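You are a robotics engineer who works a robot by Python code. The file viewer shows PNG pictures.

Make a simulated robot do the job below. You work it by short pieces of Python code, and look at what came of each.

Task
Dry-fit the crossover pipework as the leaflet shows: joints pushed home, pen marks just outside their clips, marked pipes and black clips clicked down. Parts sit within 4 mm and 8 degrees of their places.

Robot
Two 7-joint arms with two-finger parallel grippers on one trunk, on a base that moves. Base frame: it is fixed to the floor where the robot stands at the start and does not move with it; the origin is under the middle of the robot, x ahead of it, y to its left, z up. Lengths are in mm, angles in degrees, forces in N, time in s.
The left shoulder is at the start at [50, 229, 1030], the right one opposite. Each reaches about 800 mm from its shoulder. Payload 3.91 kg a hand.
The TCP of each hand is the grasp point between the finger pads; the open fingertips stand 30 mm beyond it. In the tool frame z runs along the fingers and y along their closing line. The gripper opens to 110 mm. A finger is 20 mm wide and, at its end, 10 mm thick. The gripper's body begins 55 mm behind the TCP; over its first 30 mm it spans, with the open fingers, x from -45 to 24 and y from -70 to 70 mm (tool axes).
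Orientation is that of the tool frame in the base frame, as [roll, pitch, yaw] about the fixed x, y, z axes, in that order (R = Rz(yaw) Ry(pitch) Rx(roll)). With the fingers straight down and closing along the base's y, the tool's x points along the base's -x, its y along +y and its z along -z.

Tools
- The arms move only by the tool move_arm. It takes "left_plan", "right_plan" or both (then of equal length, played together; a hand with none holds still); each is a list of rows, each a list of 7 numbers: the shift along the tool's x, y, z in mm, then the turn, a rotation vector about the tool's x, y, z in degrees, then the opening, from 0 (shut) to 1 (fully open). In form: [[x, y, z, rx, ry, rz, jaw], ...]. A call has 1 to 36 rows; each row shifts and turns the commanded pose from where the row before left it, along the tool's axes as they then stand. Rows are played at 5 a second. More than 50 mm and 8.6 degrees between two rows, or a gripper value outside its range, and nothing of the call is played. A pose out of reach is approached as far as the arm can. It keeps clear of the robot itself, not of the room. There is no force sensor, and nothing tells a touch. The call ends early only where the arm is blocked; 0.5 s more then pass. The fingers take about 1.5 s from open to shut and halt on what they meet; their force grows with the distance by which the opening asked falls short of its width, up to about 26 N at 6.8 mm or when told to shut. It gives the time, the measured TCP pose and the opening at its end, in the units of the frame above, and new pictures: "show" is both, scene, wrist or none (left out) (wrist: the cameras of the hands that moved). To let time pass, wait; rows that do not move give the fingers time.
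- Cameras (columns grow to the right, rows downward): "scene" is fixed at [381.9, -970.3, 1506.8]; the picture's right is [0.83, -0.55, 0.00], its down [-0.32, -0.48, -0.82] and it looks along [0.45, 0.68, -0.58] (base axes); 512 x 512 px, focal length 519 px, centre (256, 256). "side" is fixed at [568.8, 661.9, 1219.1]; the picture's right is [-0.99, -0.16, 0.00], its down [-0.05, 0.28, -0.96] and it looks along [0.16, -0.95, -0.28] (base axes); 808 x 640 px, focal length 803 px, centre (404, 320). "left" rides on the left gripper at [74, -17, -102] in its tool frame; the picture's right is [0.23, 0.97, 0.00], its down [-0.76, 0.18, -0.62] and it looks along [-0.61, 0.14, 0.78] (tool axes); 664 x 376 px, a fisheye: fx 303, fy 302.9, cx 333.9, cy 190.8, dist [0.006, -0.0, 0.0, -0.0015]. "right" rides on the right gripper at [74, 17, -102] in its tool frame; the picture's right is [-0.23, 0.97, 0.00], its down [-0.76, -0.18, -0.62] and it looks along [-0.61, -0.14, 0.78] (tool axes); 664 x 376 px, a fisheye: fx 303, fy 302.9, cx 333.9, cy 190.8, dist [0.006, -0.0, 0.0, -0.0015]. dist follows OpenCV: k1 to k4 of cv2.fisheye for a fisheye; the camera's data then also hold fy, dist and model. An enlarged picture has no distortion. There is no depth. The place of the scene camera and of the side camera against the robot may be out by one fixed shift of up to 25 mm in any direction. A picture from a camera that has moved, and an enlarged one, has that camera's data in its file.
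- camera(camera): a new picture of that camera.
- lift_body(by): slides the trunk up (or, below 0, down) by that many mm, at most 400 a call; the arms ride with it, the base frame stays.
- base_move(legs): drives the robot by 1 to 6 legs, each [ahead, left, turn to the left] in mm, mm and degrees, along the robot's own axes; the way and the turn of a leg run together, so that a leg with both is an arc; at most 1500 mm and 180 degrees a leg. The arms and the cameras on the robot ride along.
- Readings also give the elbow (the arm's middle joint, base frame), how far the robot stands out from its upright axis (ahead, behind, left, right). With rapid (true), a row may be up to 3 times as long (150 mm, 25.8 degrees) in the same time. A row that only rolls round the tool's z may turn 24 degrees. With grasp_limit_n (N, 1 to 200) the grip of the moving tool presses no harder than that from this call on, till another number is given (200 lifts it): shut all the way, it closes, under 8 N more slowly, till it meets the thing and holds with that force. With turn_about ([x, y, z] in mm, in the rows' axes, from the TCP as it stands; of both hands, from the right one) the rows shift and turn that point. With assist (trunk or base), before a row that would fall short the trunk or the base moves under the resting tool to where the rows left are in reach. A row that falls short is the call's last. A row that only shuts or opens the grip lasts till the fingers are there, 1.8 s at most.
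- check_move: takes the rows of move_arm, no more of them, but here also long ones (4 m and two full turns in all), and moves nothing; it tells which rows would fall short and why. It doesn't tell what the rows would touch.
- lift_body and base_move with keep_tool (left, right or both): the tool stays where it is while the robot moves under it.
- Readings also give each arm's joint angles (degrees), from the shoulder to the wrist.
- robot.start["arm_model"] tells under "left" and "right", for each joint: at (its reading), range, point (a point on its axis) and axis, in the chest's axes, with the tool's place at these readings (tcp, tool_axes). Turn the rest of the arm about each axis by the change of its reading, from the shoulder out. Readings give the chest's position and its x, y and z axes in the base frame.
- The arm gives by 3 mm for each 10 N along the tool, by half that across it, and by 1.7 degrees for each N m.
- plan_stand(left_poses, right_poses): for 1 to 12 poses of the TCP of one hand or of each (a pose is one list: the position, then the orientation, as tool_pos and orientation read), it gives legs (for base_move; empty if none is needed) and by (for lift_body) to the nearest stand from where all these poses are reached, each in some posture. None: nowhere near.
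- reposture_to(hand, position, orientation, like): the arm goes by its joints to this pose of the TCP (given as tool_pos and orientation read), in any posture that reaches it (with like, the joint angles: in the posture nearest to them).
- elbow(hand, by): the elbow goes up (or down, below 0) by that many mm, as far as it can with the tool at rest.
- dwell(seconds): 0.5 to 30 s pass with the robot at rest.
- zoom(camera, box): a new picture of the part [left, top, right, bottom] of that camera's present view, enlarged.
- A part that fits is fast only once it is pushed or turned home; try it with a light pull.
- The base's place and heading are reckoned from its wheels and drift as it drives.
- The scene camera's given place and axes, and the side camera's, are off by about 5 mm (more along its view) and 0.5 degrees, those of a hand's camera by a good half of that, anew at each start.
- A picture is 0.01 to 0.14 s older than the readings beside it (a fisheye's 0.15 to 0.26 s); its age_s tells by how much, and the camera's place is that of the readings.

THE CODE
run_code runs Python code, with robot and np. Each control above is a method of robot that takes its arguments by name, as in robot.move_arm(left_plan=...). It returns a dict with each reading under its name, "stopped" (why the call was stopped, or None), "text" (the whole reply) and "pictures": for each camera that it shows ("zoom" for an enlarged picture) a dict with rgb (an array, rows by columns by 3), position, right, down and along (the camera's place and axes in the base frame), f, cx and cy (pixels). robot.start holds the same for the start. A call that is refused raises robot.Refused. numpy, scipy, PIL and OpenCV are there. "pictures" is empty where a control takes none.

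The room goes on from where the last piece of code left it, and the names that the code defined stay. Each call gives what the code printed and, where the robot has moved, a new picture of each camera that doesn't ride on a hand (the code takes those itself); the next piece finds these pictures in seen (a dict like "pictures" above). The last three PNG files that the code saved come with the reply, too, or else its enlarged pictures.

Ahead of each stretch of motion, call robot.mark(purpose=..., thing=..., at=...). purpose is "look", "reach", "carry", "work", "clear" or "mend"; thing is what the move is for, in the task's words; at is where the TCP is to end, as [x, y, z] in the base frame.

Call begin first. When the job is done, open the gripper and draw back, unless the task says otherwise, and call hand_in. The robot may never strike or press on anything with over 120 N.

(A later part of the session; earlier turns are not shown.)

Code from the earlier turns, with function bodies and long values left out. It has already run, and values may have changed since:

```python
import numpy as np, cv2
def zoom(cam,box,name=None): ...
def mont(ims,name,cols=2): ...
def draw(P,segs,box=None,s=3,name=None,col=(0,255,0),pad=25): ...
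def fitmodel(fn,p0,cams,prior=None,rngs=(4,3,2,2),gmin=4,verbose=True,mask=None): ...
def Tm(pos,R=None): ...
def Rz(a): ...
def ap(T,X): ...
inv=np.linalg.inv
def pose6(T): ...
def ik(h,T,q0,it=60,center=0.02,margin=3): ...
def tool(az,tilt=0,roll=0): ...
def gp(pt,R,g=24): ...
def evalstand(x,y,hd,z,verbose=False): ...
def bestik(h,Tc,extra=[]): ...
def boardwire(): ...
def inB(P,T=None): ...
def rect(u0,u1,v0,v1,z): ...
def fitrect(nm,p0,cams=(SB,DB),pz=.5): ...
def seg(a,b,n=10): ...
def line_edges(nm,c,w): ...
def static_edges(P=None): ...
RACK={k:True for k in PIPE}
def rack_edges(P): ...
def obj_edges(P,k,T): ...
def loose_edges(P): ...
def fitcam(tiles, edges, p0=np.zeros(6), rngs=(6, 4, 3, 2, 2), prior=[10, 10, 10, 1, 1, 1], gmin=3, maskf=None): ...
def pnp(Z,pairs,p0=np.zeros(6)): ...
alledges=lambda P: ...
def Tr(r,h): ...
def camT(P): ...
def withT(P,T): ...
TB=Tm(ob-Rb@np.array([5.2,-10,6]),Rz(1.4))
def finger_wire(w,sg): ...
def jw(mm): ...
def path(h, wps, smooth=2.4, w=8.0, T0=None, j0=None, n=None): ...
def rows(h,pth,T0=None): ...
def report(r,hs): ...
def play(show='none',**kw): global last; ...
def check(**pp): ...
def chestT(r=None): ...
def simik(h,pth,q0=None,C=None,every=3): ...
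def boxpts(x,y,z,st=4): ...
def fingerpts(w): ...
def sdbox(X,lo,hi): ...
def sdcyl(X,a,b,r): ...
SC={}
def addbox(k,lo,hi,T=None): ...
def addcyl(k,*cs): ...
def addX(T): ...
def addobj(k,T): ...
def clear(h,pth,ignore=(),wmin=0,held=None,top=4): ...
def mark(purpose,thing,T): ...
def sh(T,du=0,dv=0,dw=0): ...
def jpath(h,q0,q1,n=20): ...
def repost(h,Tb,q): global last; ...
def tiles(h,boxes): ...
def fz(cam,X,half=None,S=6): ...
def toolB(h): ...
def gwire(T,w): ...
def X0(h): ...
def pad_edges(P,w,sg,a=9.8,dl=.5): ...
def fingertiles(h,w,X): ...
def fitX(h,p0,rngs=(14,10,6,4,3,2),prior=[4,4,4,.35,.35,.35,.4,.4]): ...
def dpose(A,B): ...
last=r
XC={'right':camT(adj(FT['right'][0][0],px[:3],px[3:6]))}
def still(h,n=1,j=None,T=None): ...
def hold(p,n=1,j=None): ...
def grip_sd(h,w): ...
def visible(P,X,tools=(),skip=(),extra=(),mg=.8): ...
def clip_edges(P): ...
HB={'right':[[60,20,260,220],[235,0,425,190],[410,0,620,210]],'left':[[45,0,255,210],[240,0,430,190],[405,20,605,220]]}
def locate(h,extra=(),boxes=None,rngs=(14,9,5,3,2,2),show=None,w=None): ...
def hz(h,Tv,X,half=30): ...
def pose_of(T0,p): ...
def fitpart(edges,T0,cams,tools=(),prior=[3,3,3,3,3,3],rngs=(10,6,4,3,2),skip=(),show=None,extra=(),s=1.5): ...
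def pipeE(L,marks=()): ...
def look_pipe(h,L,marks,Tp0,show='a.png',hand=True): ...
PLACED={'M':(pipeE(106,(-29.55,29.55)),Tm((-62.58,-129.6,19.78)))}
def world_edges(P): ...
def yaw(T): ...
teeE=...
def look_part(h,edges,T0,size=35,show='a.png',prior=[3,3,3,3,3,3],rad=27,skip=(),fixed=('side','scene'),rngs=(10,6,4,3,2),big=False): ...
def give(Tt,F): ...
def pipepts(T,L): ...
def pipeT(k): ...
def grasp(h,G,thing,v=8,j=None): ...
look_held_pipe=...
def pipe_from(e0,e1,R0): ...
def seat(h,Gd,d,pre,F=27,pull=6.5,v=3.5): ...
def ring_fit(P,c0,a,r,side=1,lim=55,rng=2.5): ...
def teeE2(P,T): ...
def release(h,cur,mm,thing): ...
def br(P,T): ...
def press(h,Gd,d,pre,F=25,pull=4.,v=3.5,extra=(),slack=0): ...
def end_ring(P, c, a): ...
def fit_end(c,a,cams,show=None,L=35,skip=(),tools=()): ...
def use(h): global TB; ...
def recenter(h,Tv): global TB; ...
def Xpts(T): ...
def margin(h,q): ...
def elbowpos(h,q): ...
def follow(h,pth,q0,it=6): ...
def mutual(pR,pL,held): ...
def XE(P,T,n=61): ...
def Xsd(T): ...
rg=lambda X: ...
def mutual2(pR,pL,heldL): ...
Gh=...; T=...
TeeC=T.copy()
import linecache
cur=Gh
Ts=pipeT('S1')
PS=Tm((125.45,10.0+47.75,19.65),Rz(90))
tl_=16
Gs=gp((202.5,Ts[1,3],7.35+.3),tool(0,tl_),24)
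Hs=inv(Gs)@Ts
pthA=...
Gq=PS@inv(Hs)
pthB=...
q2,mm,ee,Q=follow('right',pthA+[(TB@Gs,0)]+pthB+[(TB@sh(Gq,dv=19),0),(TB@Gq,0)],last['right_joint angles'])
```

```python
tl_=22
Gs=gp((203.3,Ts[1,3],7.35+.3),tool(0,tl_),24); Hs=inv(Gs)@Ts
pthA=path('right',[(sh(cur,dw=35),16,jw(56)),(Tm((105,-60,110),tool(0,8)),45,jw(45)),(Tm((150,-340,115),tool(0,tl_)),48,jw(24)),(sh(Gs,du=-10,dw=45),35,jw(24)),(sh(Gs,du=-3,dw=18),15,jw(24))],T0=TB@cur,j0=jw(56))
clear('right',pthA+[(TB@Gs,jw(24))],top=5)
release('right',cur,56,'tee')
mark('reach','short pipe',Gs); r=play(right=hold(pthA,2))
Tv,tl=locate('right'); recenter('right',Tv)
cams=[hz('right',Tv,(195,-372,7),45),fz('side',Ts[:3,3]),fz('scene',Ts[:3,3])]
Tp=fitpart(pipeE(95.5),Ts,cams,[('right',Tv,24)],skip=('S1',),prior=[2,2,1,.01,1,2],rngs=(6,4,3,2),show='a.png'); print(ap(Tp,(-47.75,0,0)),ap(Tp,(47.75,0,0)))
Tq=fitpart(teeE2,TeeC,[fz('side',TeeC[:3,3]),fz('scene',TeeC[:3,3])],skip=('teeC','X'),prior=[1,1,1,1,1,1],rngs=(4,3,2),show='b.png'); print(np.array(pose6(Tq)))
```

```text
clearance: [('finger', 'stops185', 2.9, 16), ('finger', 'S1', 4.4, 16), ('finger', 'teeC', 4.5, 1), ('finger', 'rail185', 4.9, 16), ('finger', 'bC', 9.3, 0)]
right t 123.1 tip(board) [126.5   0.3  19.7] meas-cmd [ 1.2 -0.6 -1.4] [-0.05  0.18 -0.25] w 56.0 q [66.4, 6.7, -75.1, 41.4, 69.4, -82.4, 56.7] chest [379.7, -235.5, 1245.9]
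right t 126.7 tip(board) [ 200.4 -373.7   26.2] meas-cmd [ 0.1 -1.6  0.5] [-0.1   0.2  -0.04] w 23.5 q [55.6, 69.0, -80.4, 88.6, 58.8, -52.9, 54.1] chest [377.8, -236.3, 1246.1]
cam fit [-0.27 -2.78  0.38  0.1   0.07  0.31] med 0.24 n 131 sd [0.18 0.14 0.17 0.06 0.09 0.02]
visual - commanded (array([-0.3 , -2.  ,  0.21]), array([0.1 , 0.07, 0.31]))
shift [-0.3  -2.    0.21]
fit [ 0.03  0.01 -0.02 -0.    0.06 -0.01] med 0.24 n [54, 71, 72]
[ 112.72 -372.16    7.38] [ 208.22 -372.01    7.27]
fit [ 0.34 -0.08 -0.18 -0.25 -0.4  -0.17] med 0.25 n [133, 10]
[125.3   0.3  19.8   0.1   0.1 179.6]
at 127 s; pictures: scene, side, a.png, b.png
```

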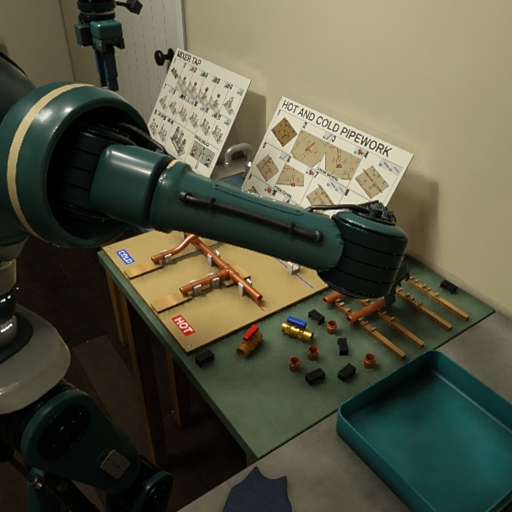

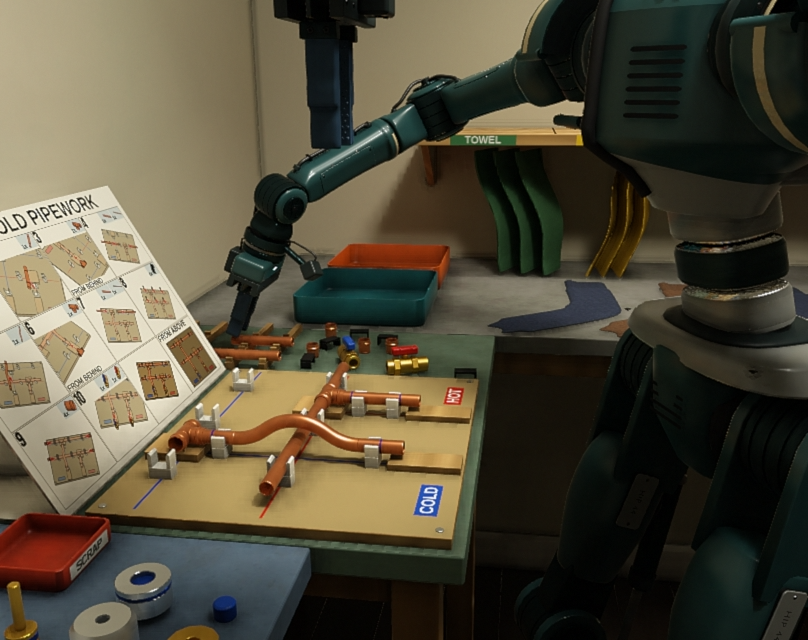

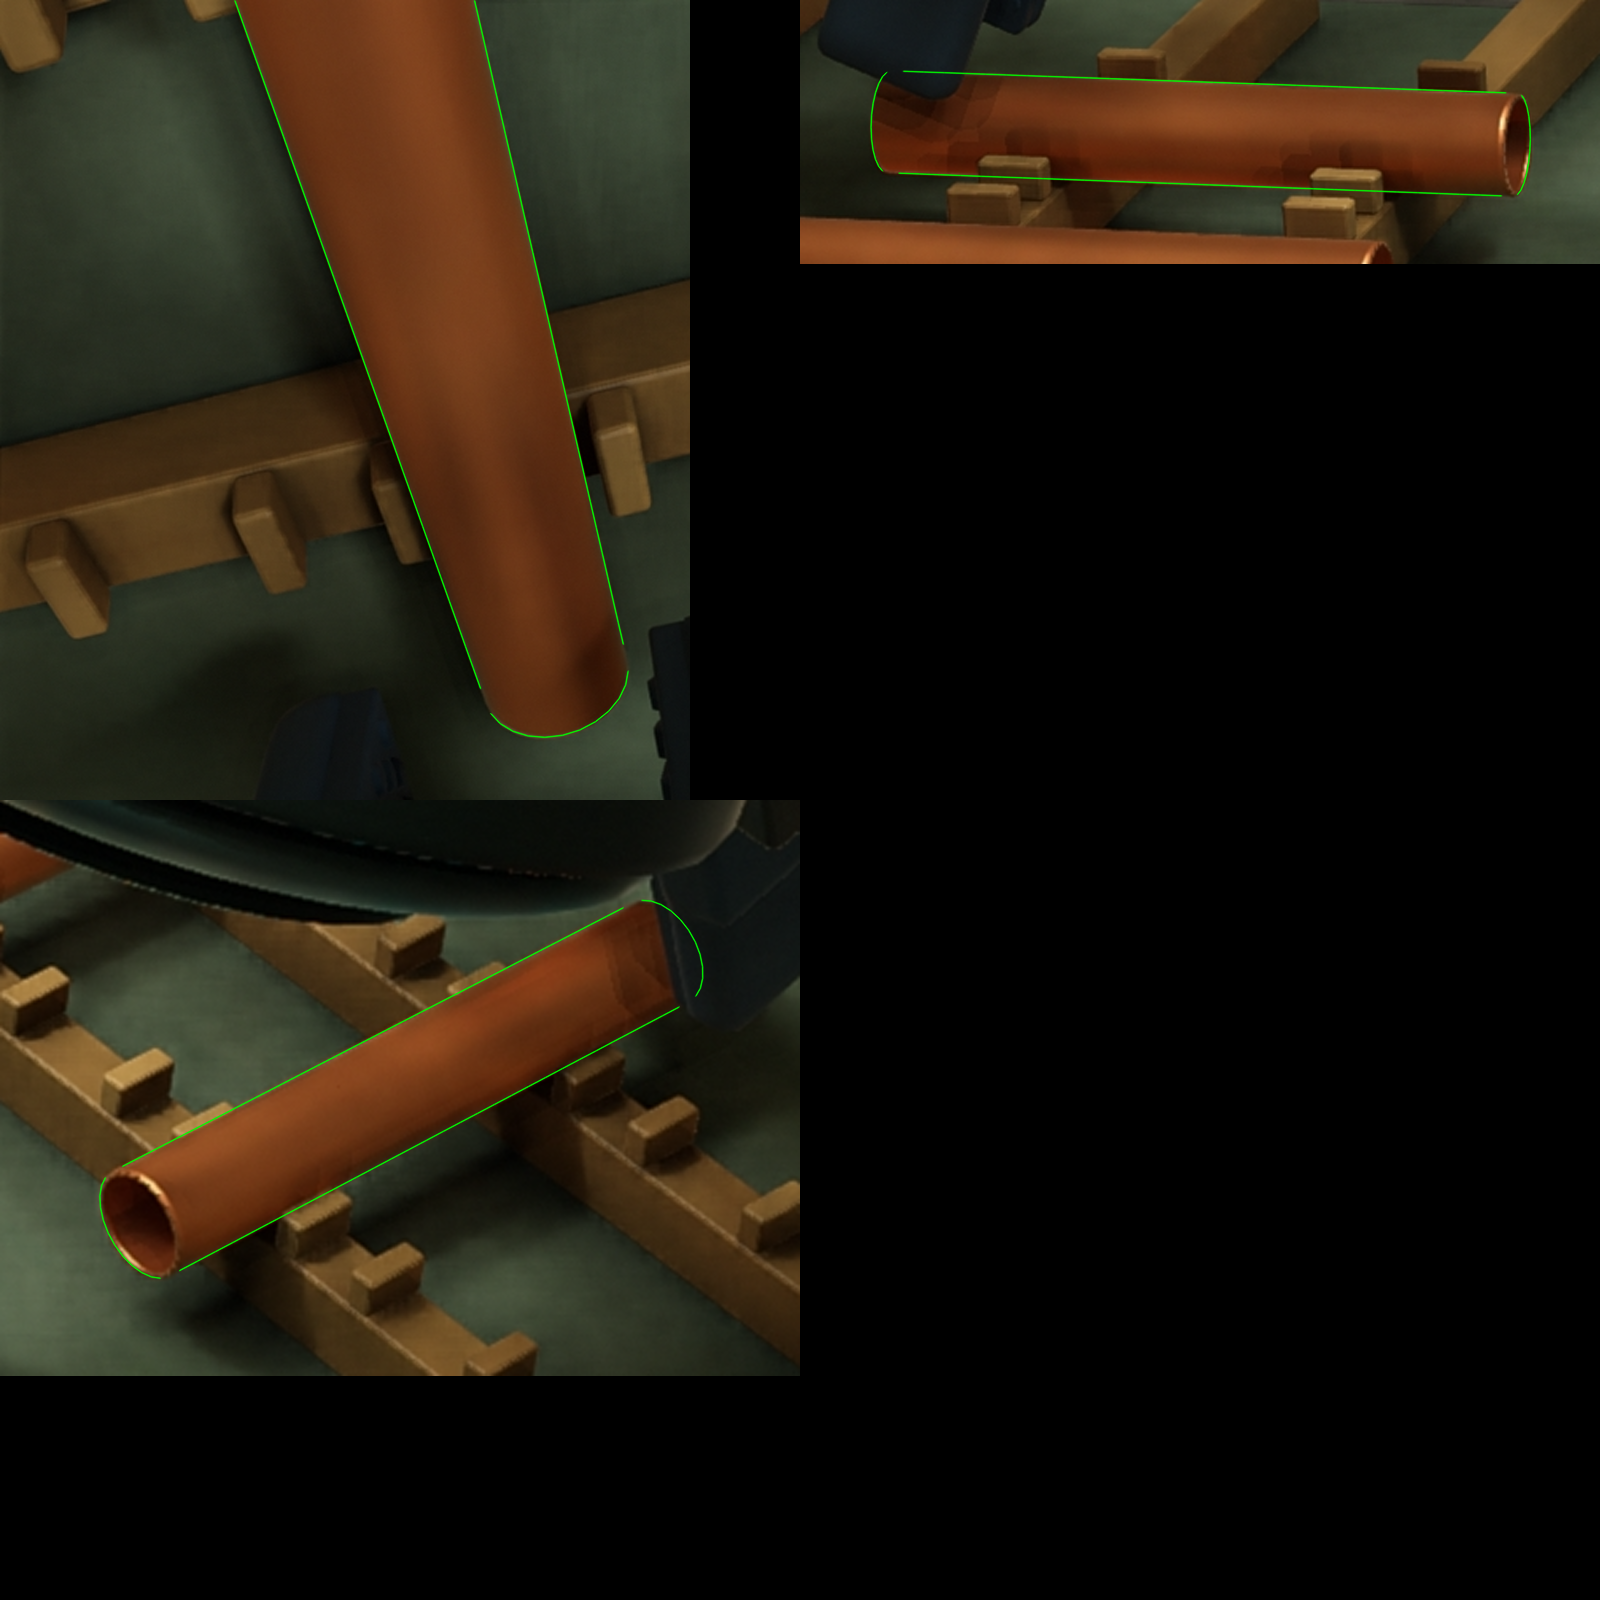

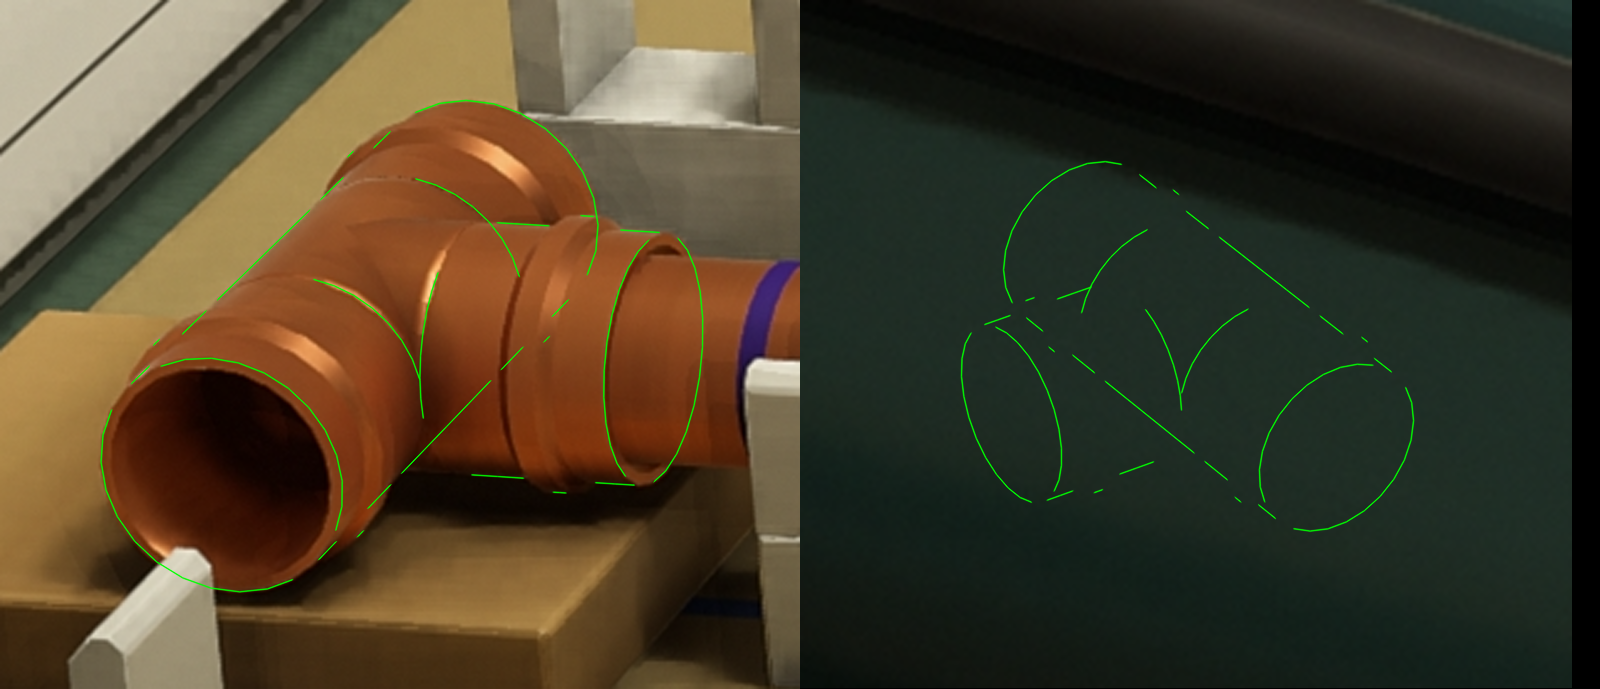

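```python
TeeC=Tq; addobj('teeC',TeeC); PLACED['teeC']=(teeE,TeeC)
w=grasp('right',Gs,'short pipe')
PS=Tm((125.45,10.0+47.75,19.7),Rz(90)); Gq=PS@inv(Hs)
if 12<w<16:
    del SC['S1']; RACK['S1']=False
    pthB=path('right',[(sh(Gs,dw=22),11,0),(sh(Gs,du=-22,dw=65),30,0),(Tm((125,-300,115),tool(10,tl_)),48,0),(Tm((115,0,110),tool(75,tl_)),48,0),(sh(Gq,dv=19,dw=42),35,0),(sh(Gq,dv=19,dw=19),12,0)])
    clear('right',pthB[1:],held=pipepts(Hs,95.5),wmin=15,top=5)
    mark('carry','short pipe',Gq); r=play(right=hold(pthB,2))
    Tv,Tp=look_held_pipe('right',Hs,95.5)
```

```text
right t 128.3 tip(board) [ 205.2 -372.1    7.2] meas-cmd [ 1.9  0.  -0.4] [-0.1   0.1  -0.04] w 13.5 q [54.1, 66.8, -80.7, 85.5, 57.9, -50.9, 54.2] chest [377.8, -236.2, 1246.1]
clearance: [('held', 'cL', 3.5, 20), ('held', 'stops135', 3.8, 0), ('held', 'stops185', 3.8, 0), ('held', 'teeC', 5.9, 20), ('finger', 'stops185', 6.2, 0)]
right t 133.2 tip(board) [128.  120.8  37.7] meas-cmd [ 2.5  1.2 -1.3] [-0.11  0.37 -0.34] w 13.6 q [69.0, -1.7, -79.4, 31.9, 83.1, -60.1, -37.3] chest [377.9, -235.8, 1245.6]
cam fit [ 2.59  1.09 -2.49  0.18  1.06 -0.23] med 0.24 n 70 sd [0.22 0.17 0.44 0.08 0.15 0.04]
visual - commanded (array([ 1.35,  1.32, -2.42]), array([ 0.18,  1.06, -0.23]))
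fit [-0.46 -0.71  2.27 -1.08  0.   -1.07] med 0.26 n [37, 43, 66]
ends [125.07  29.62  39.16] [127.24 125.09  37.67]
at 133 s; pictures: scene, side, a.png
```

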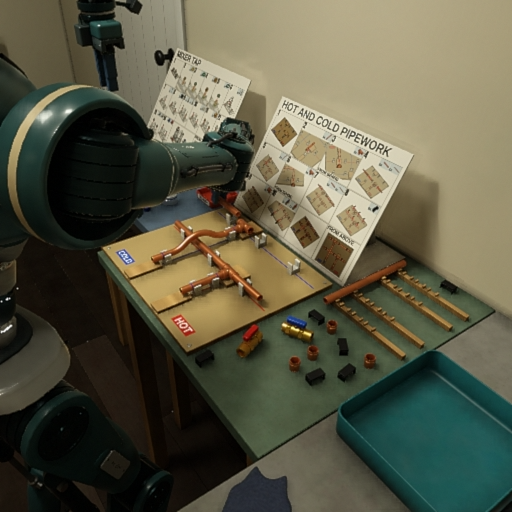

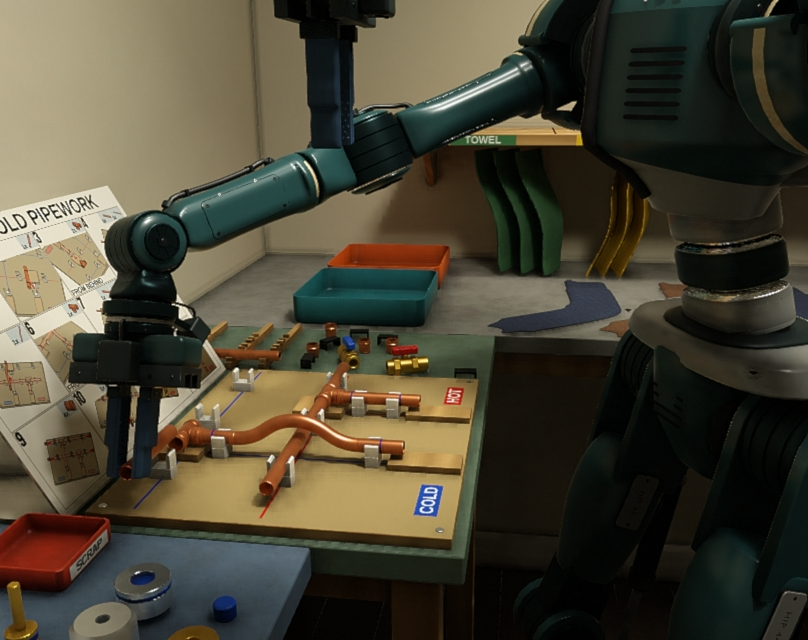

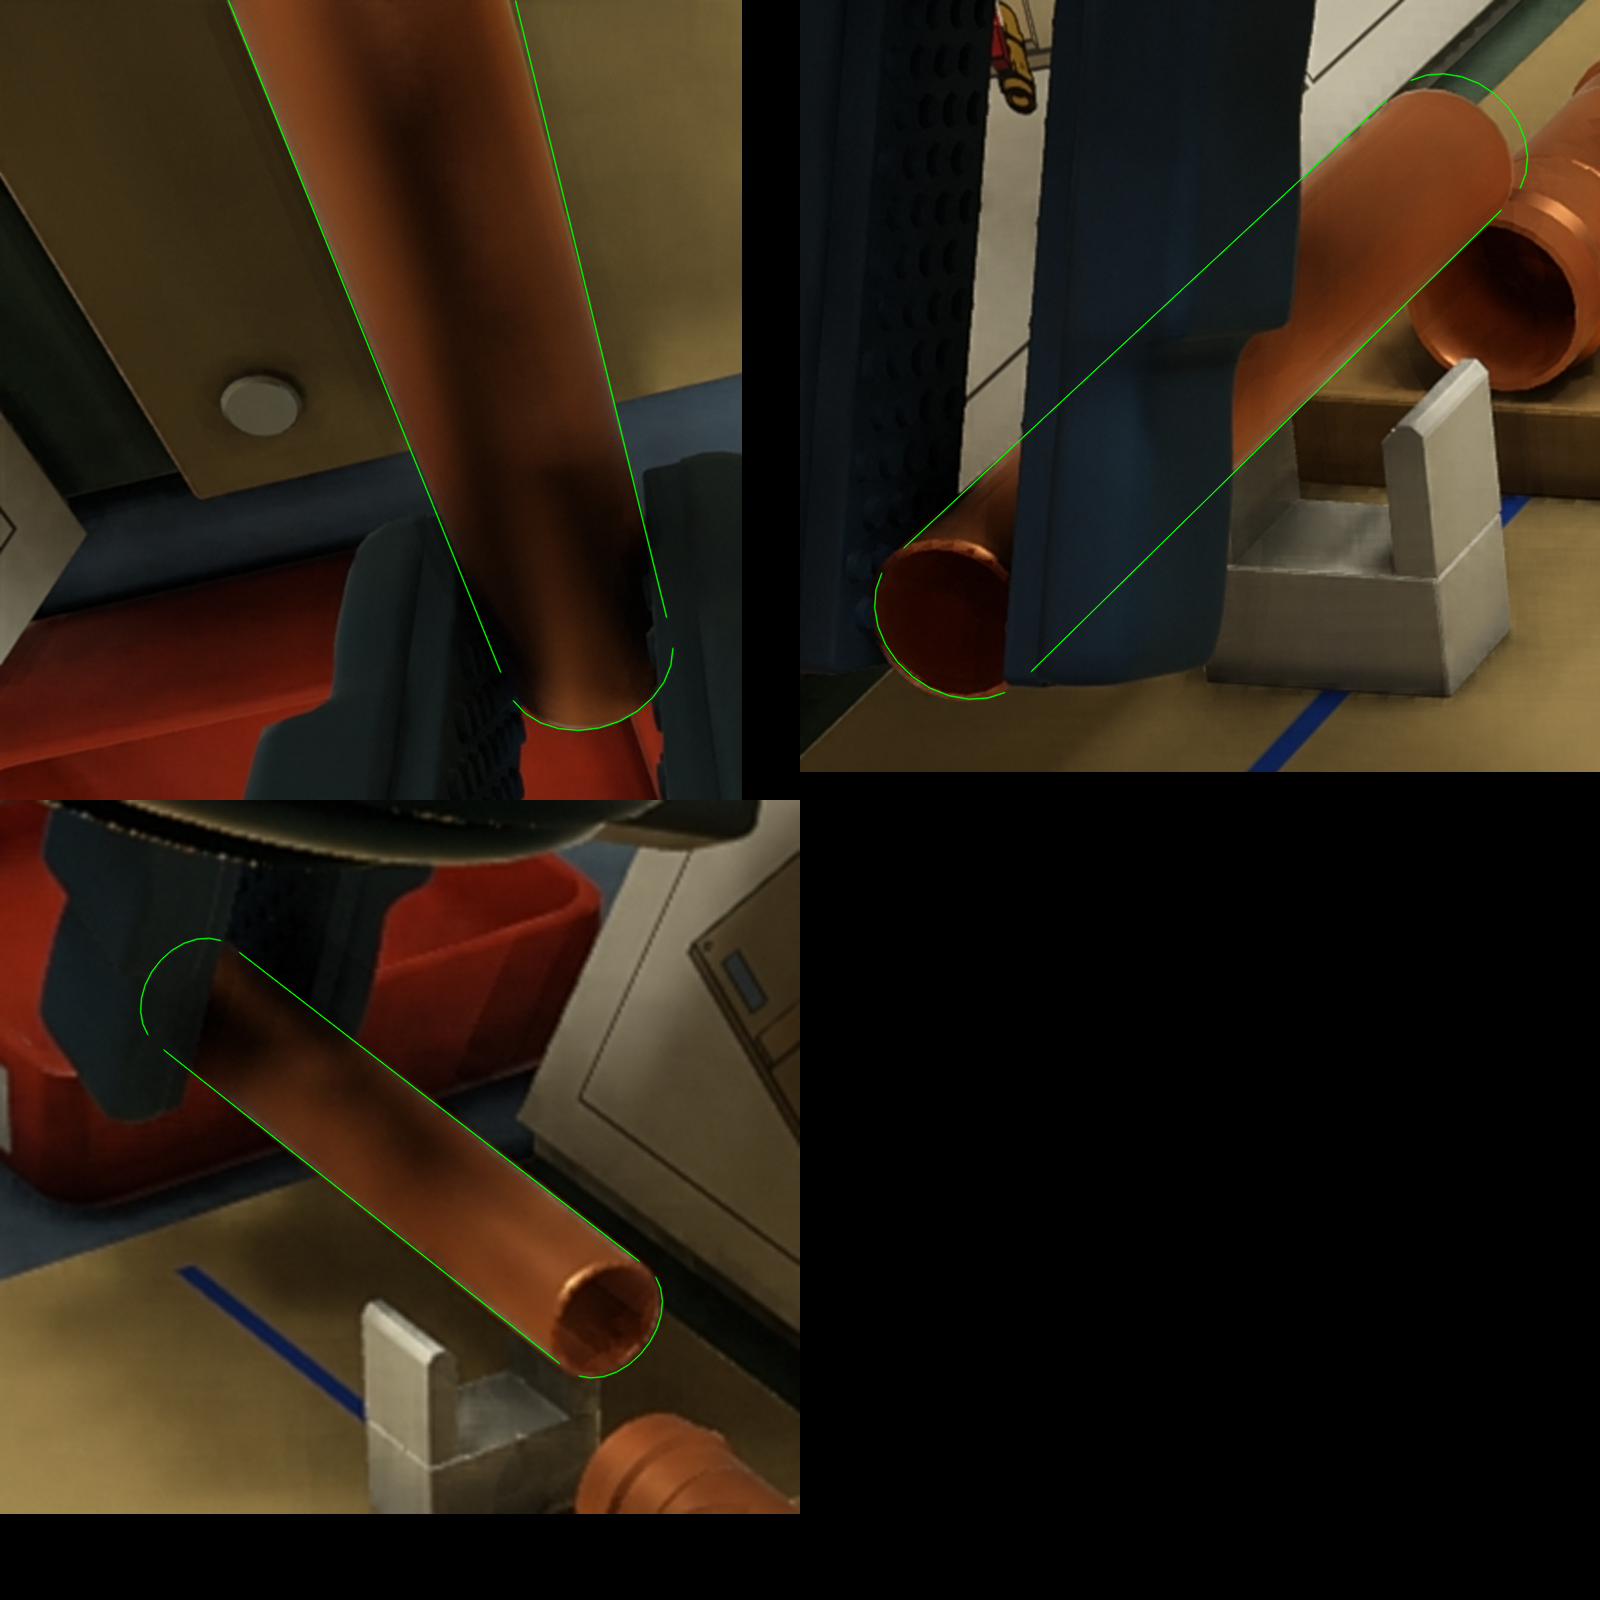

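```python
cams=[fz('side',Tp[:3,3],half=55),fz('scene',Tp[:3,3],half=58)]
Tp2=fitpart(pipeE(95.5),sh(Tp,du=.7,dv=2.5,dw=-.8),cams,[('right',Tv,13.6)],prior=[3,3,3,3,.01,3],rngs=(14,8,5,3,2),show='a.png'); print(ap(Tp2,(-47.75,0,0)),ap(Tp2,(47.75,0,0)))
Tc=toolB('right'); print(ap(Tc@Hs,(-47.75,0,0)),ap(Tc@Hs,(47.75,0,0)))
Tv,tl=locate('right',extra=[lambda X:sdcyl(X,ap(Tp2,(-48,0,0)),ap(Tp2,(48,0,0)),9)],show='b.png')
```

```text
fit [-0.72 -0.98  0.86  1.3  -0.    1.12] med 0.24 n [45, 66]
[125.99  31.13  38.14] [126.28 126.63  38.81]
[125.45  29.    38.7 ] [125.45 124.5   38.7 ]
cam fit [ 2.7   1.05 -2.71  0.2   1.13 -0.25] med 0.21 n 71 sd [0.22 0.19 0.46 0.09 0.16 0.05]
visual - commanded (array([ 1.37,  1.3 , -2.62]), array([ 0.2 ,  1.13, -0.25]))
at 133 s; pictures: a.png, b.png
```

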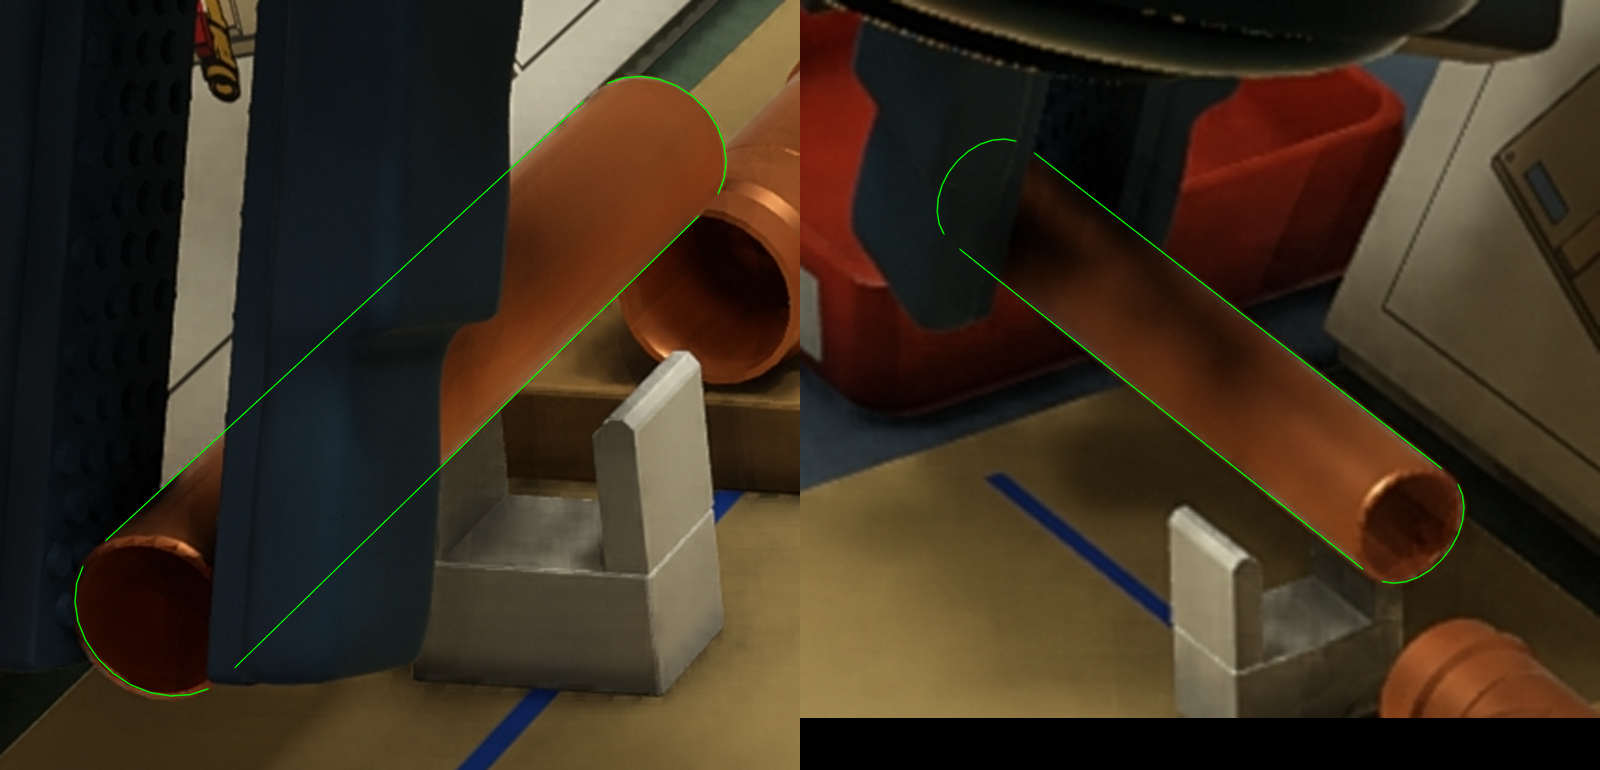

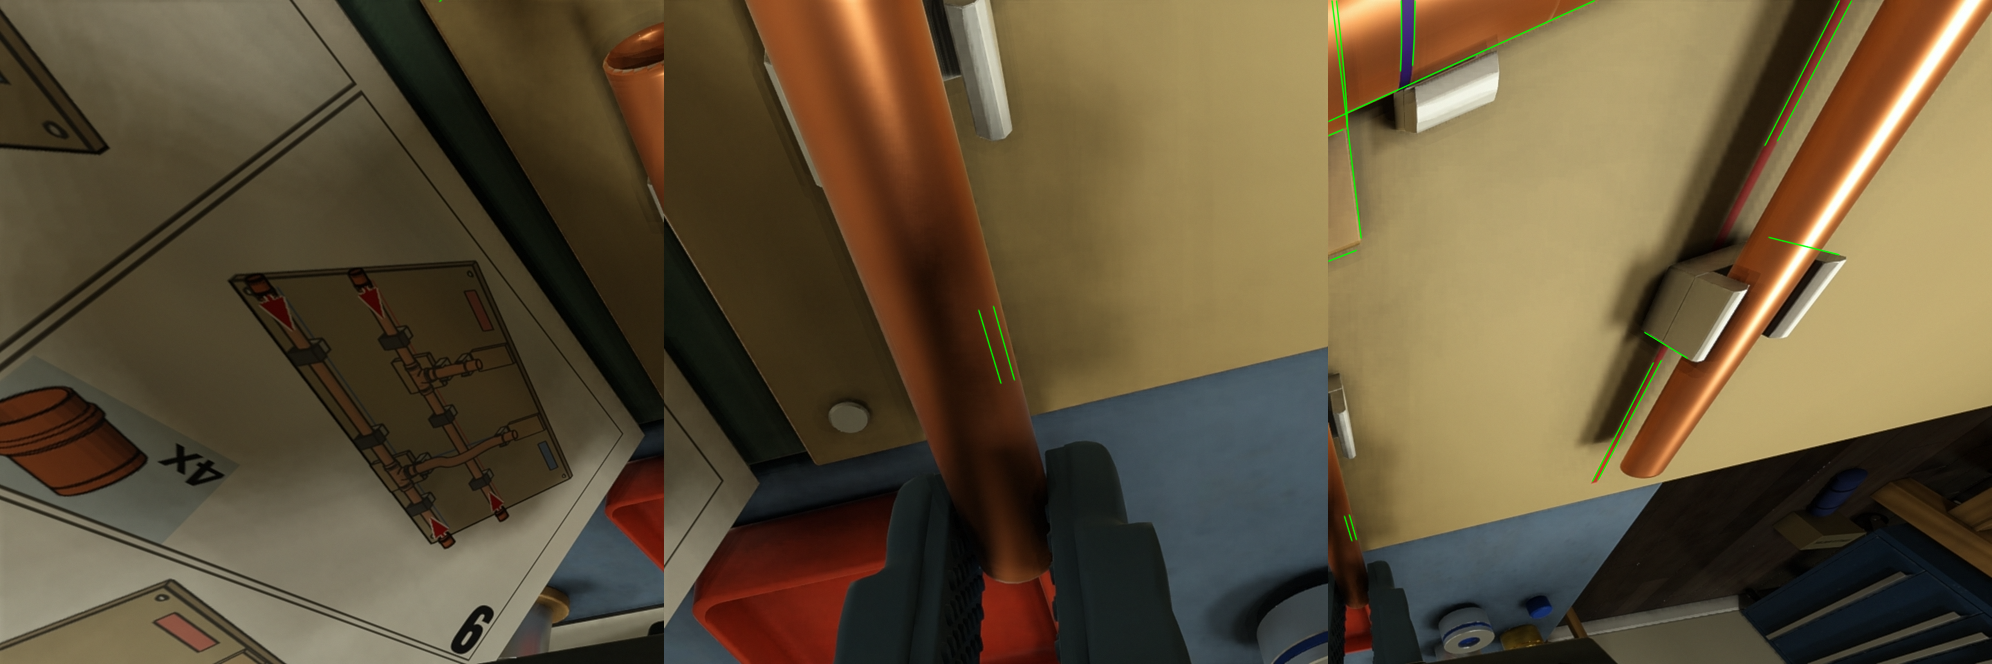

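```python
Tv=sh(toolB('right'),.8,2.0,-.3)
tl=[withT(zoom('right',b),Tv@XC['right']) for b in HB['right']]
def back(P,uv,z):
    d=P['along']+P['right']*(uv[0]-P['cx'])/P['f']+P['down']*(uv[1]-P['cy'])/P['f']; return P['position']+d*(z-P['position'][2])/d[2]
print([Z['rgb'].shape for Z in tl])
print(back(tl[1],(818-664,464),0),back(tl[1],(1326-664,348),0),back(tl[1],(668-664,222),0),back(tl[1],(848-664,417),1.5),back(tl[2],(1800-1328,447),0))
cams=[fz('side',(150,110,0)),fz('scene',(150,110,0))]
mont([c['rgb'] for c in cams],'a.png',2)
```

```text
[(664, 664, 3), (664, 664, 3), (664, 664, 3)]
[167.83 136.27   0.  ] [ 64.39 135.81   0.  ] [168.53  80.16   0.  ] [156.57 124.45   1.5 ] [-93.47 132.15   0.  ]
at 133 s; pictures: a.png
```

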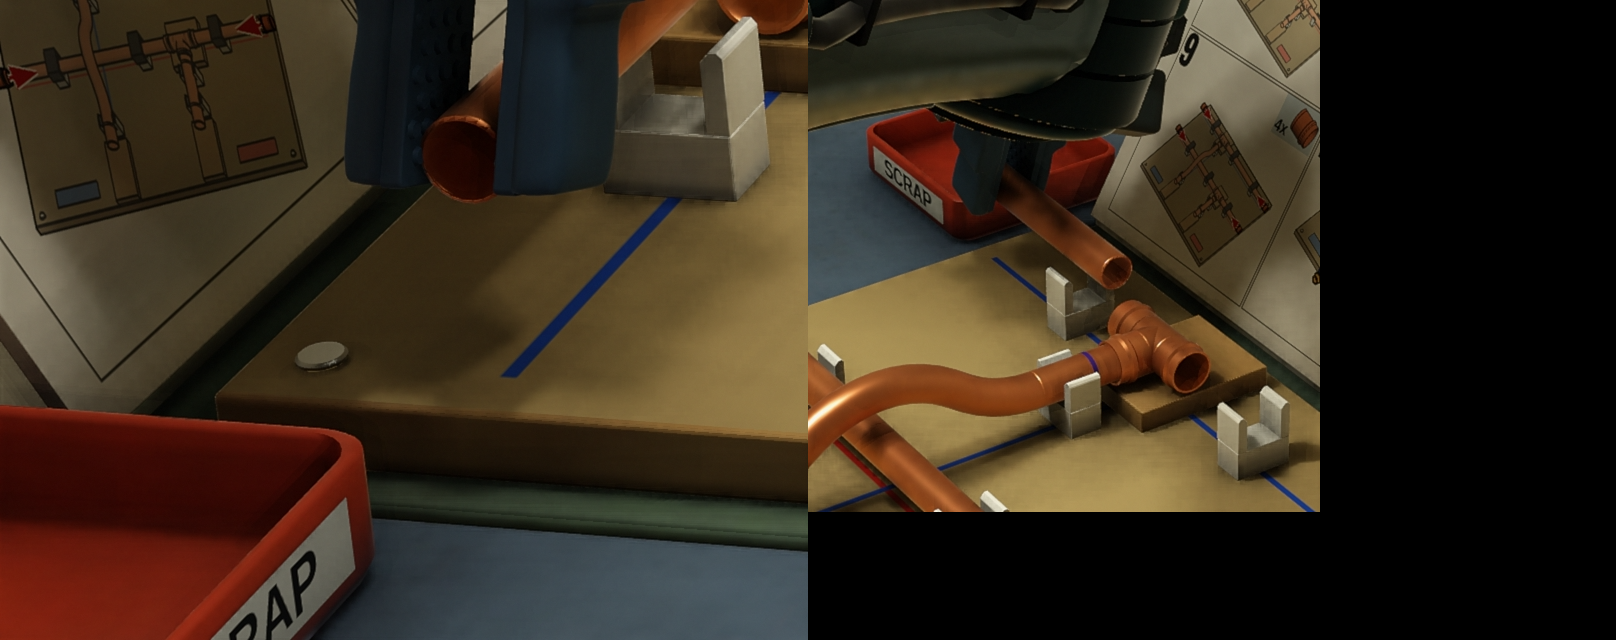

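```python
print(back(cams[0],(216,396),0),back(cams[0],(321,353),1.5))
c0=back(cams[0],(216,396),0)
def bedge(p,P): return [np.array([(p[0],p[1]-2,-.1),(p[0],40,-.1)]),np.array([(p[0]-2,p[1],-.1),(60,p[1],-.1)])]
cams2=[fz('side',(120,110,0),half=80),fz('scene',(100,110,0),half=80)]
p=fitmodel(bedge,c0[:2],cams2,rngs=(5,3,2),gmin=2,mask=lambda P,X:visible(P,X,[('right',Tv,13.6)],extra=[lambda X:sdcyl(X,ap(Tp2,(-48,0,0)),ap(Tp2,(48,0,0)),9)]))
BU,BV=p
PLACED['boardedge']=(lambda P,T:[np.array([(BU,BV-2,-.1),(BU,-30,-.1)]),np.array([(BU-2,BV,-.1),(-170,BV,-.1)])],np.eye(4))
exs=[lambda X:sdcyl(X,ap(Tp2,(-75,0,0)),ap(Tp2,(48,0,0)),13)]
Tv2,tl=locate('right',extra=exs,show='b.png')
mont([draw(P,bedge(p,P),s=1,pad=40) for P in cams2],'a.png',2)
```

```text
[167.59 136.67   0.  ] [156.45 124.35   1.5 ]
fit [168.09 135.65] med 0.03 n [5, 9]
cam fit [ 1.93  1.22 -1.13  0.12  0.58 -0.17] med 0.2 n 86 sd [0.07 0.12 0.09 0.06 0.03 0.02]
visual - commanded (array([ 1.33,  1.37, -1.05]), array([ 0.12,  0.58, -0.17]))
at 133 s; pictures: b.png, a.png
```

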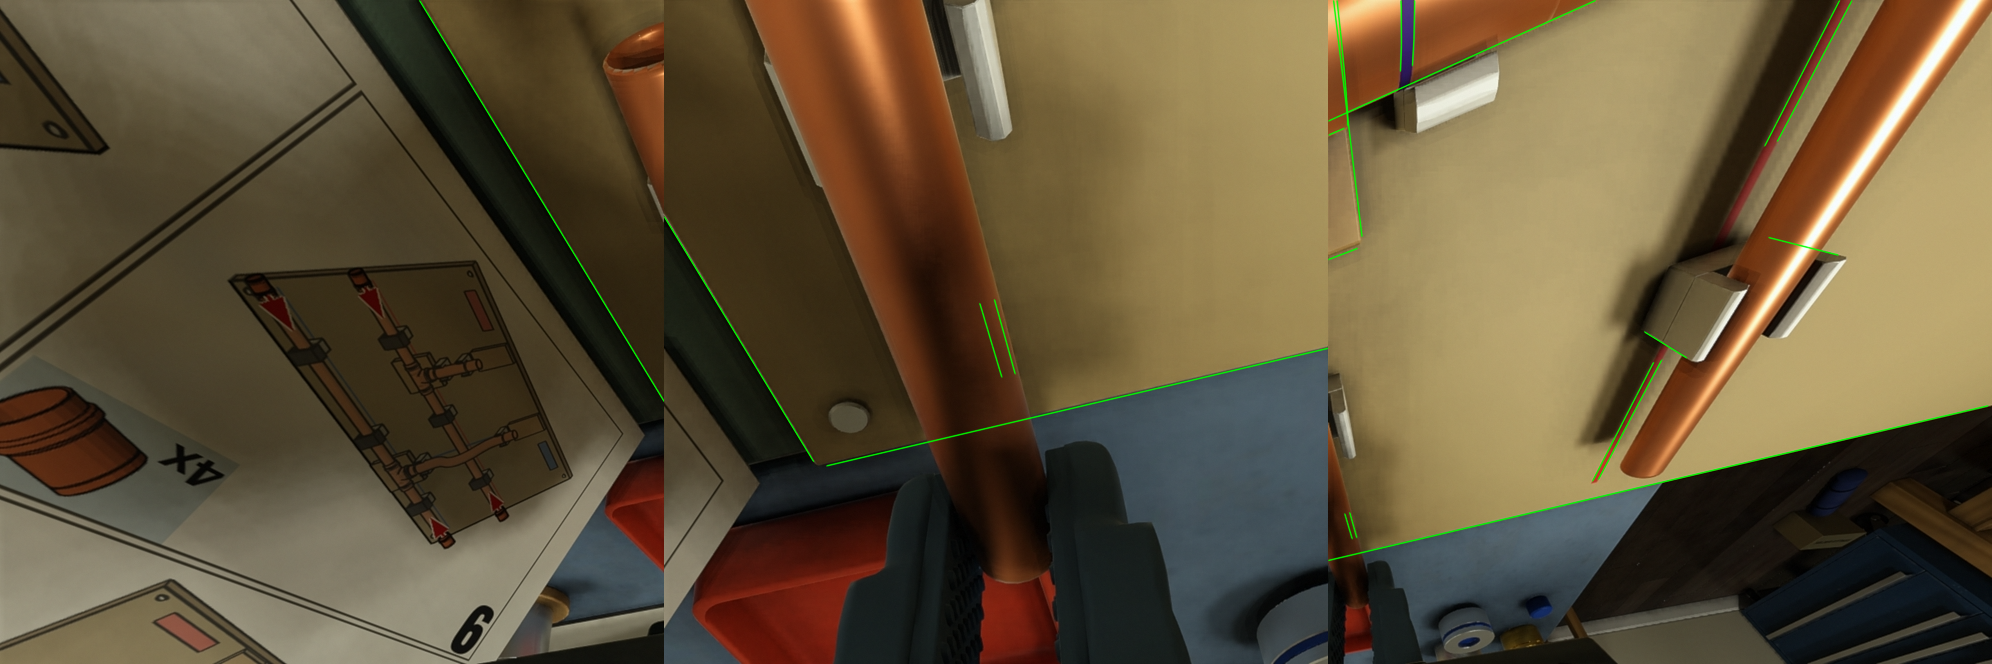

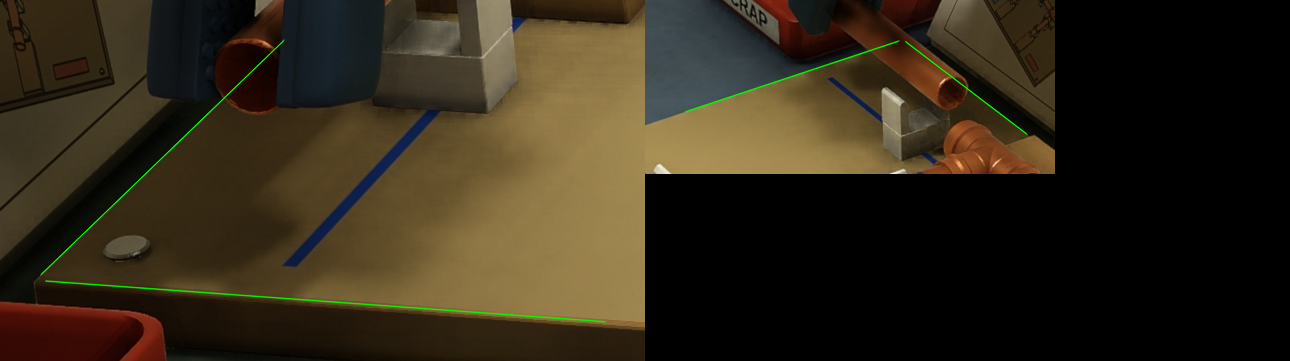

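```python
recenter('right',Tv2); Hs=inv(toolB('right'))@Tp2
mouth=ap(TeeC,(0,-23,0)); print('mouth',mouth)
PS=pipe_from((125.4,9.9,19.8),(125.5,105.4,19.7),Tp2[:3,:3]); Gq=PS@inv(Hs); print(pose6(Gq))
pre=[(sh(Gq,dv=19,dw=5),6),(sh(Gq,dv=18,dw=.3),3),(sh(Gq,dv=11),3)]
clear('right',path('right',[(a,b,0) for a,b in pre]+[(Gq,3,0)],smooth=1.2),wmin=15,top=4)
mark('work','short pipe',Gq)
ex=[lambda X:sdcyl(X,(125.4,0,19.7),(125.5,108,19.7),10)]
res=press('right',Gq,(0,-1,0),pre,F=22,pull=4,extra=ex)
T2=res[1] if res else toolB('right')
Tq=fitpart(teeE2,TeeC,[fz('side',TeeC[:3,3]),fz('scene',TeeC[:3,3])],[('right',T2,14)],skip=('teeC','X'),extra=[lambda X:sdcyl(X,(125.4,26,19.7),(125.5,108,19.7),7.5)],prior=[1,1,1,1,1,1],rngs=(5,4,3,2),show='b.png'); print(np.array(pose6(Tq)))
Tp=fitpart(pipeE(95.5),PS,[hz('right',T2,ap(T2,(0,0,24)),45),fz('side',PS[:3,3],half=55),fz('scene',PS[:3,3],half=58)],[('right',T2,13.6)],prior=[2,2,2,2,.01,2],rngs=(8,5,3,2),show='a.png'); print(ap(Tp,(-47.75,0,0)),ap(Tp,(47.75,0,0)))
```

```text
shift [ 1.33  1.37 -1.05]
mouth [125.48  23.31  19.74]
[np.float64(126.1), np.float64(90.9), np.float64(41.2), np.float64(180.0), np.float64(21.5), np.float64(-90.0)]
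clearance: [('finger', 'board', 9.6, 8), ('finger', 'scrap', 13.6, 4), ('finger', 'cL', 18.2, 11), ('finger', 'table', 21.8, 8)]
right t 136.3 tip(board) [127.4  98.7  20.5] meas-cmd [1.3 2.8 0.5] [ 0.67 -0.17  0.32] w 13.6 q [66.3, 4.2, -79.6, 40.4, 81.1, -58.4, -35.5] chest [379.1, -235.8, 1245.3]
cam fit [-0.15  1.93 -1.08  0.91 -0.1   0.55] med 0.29 n 152 sd [0.07 0.08 0.07 0.05 0.03 0.02]
visual - commanded (array([-1.08,  3.54,  0.76]), array([ 0.91, -0.1 ,  0.55]))
pushed: hand is 0.53 past the expected home, aim 4.07
right t 137.4 tip(board) [127.3  99.6  18.3] meas-cmd [ 1.2 -0.4 -0.4] [ 0.16  0.   -0.01] w 13.6 q [66.4, 3.1, -79.6, 38.5, 81.1, -58.9, -35.8] chest [378.3, -236.4, 1245.2]
cam fit [-0.19 -1.29  0.02  0.35  0.01  0.28] med 0.26 n 151 sd [0.06 0.08 0.07 0.05 0.03 0.02]
visual - commanded (array([-0.76, -0.65,  0.71]), array([0.35, 0.01, 0.28]))
pulled: hand came back 0.09 of 0.74 asked
fit [-0.24 -0.36  0.03  0.12  0.17 -1.91] med 0.27 n [115, 144]
[125.1  -0.1  19.8  -0.   -0.1 177.7]
fit [ 0.04 -0.6   0.04 -0.11 -0.    0.15] med 0.24 n [27, 22, 34]
[125.56   9.3   19.93] [125.41 104.8   19.65]
at 137 s; pictures: scene, side, b.png, a.png
```

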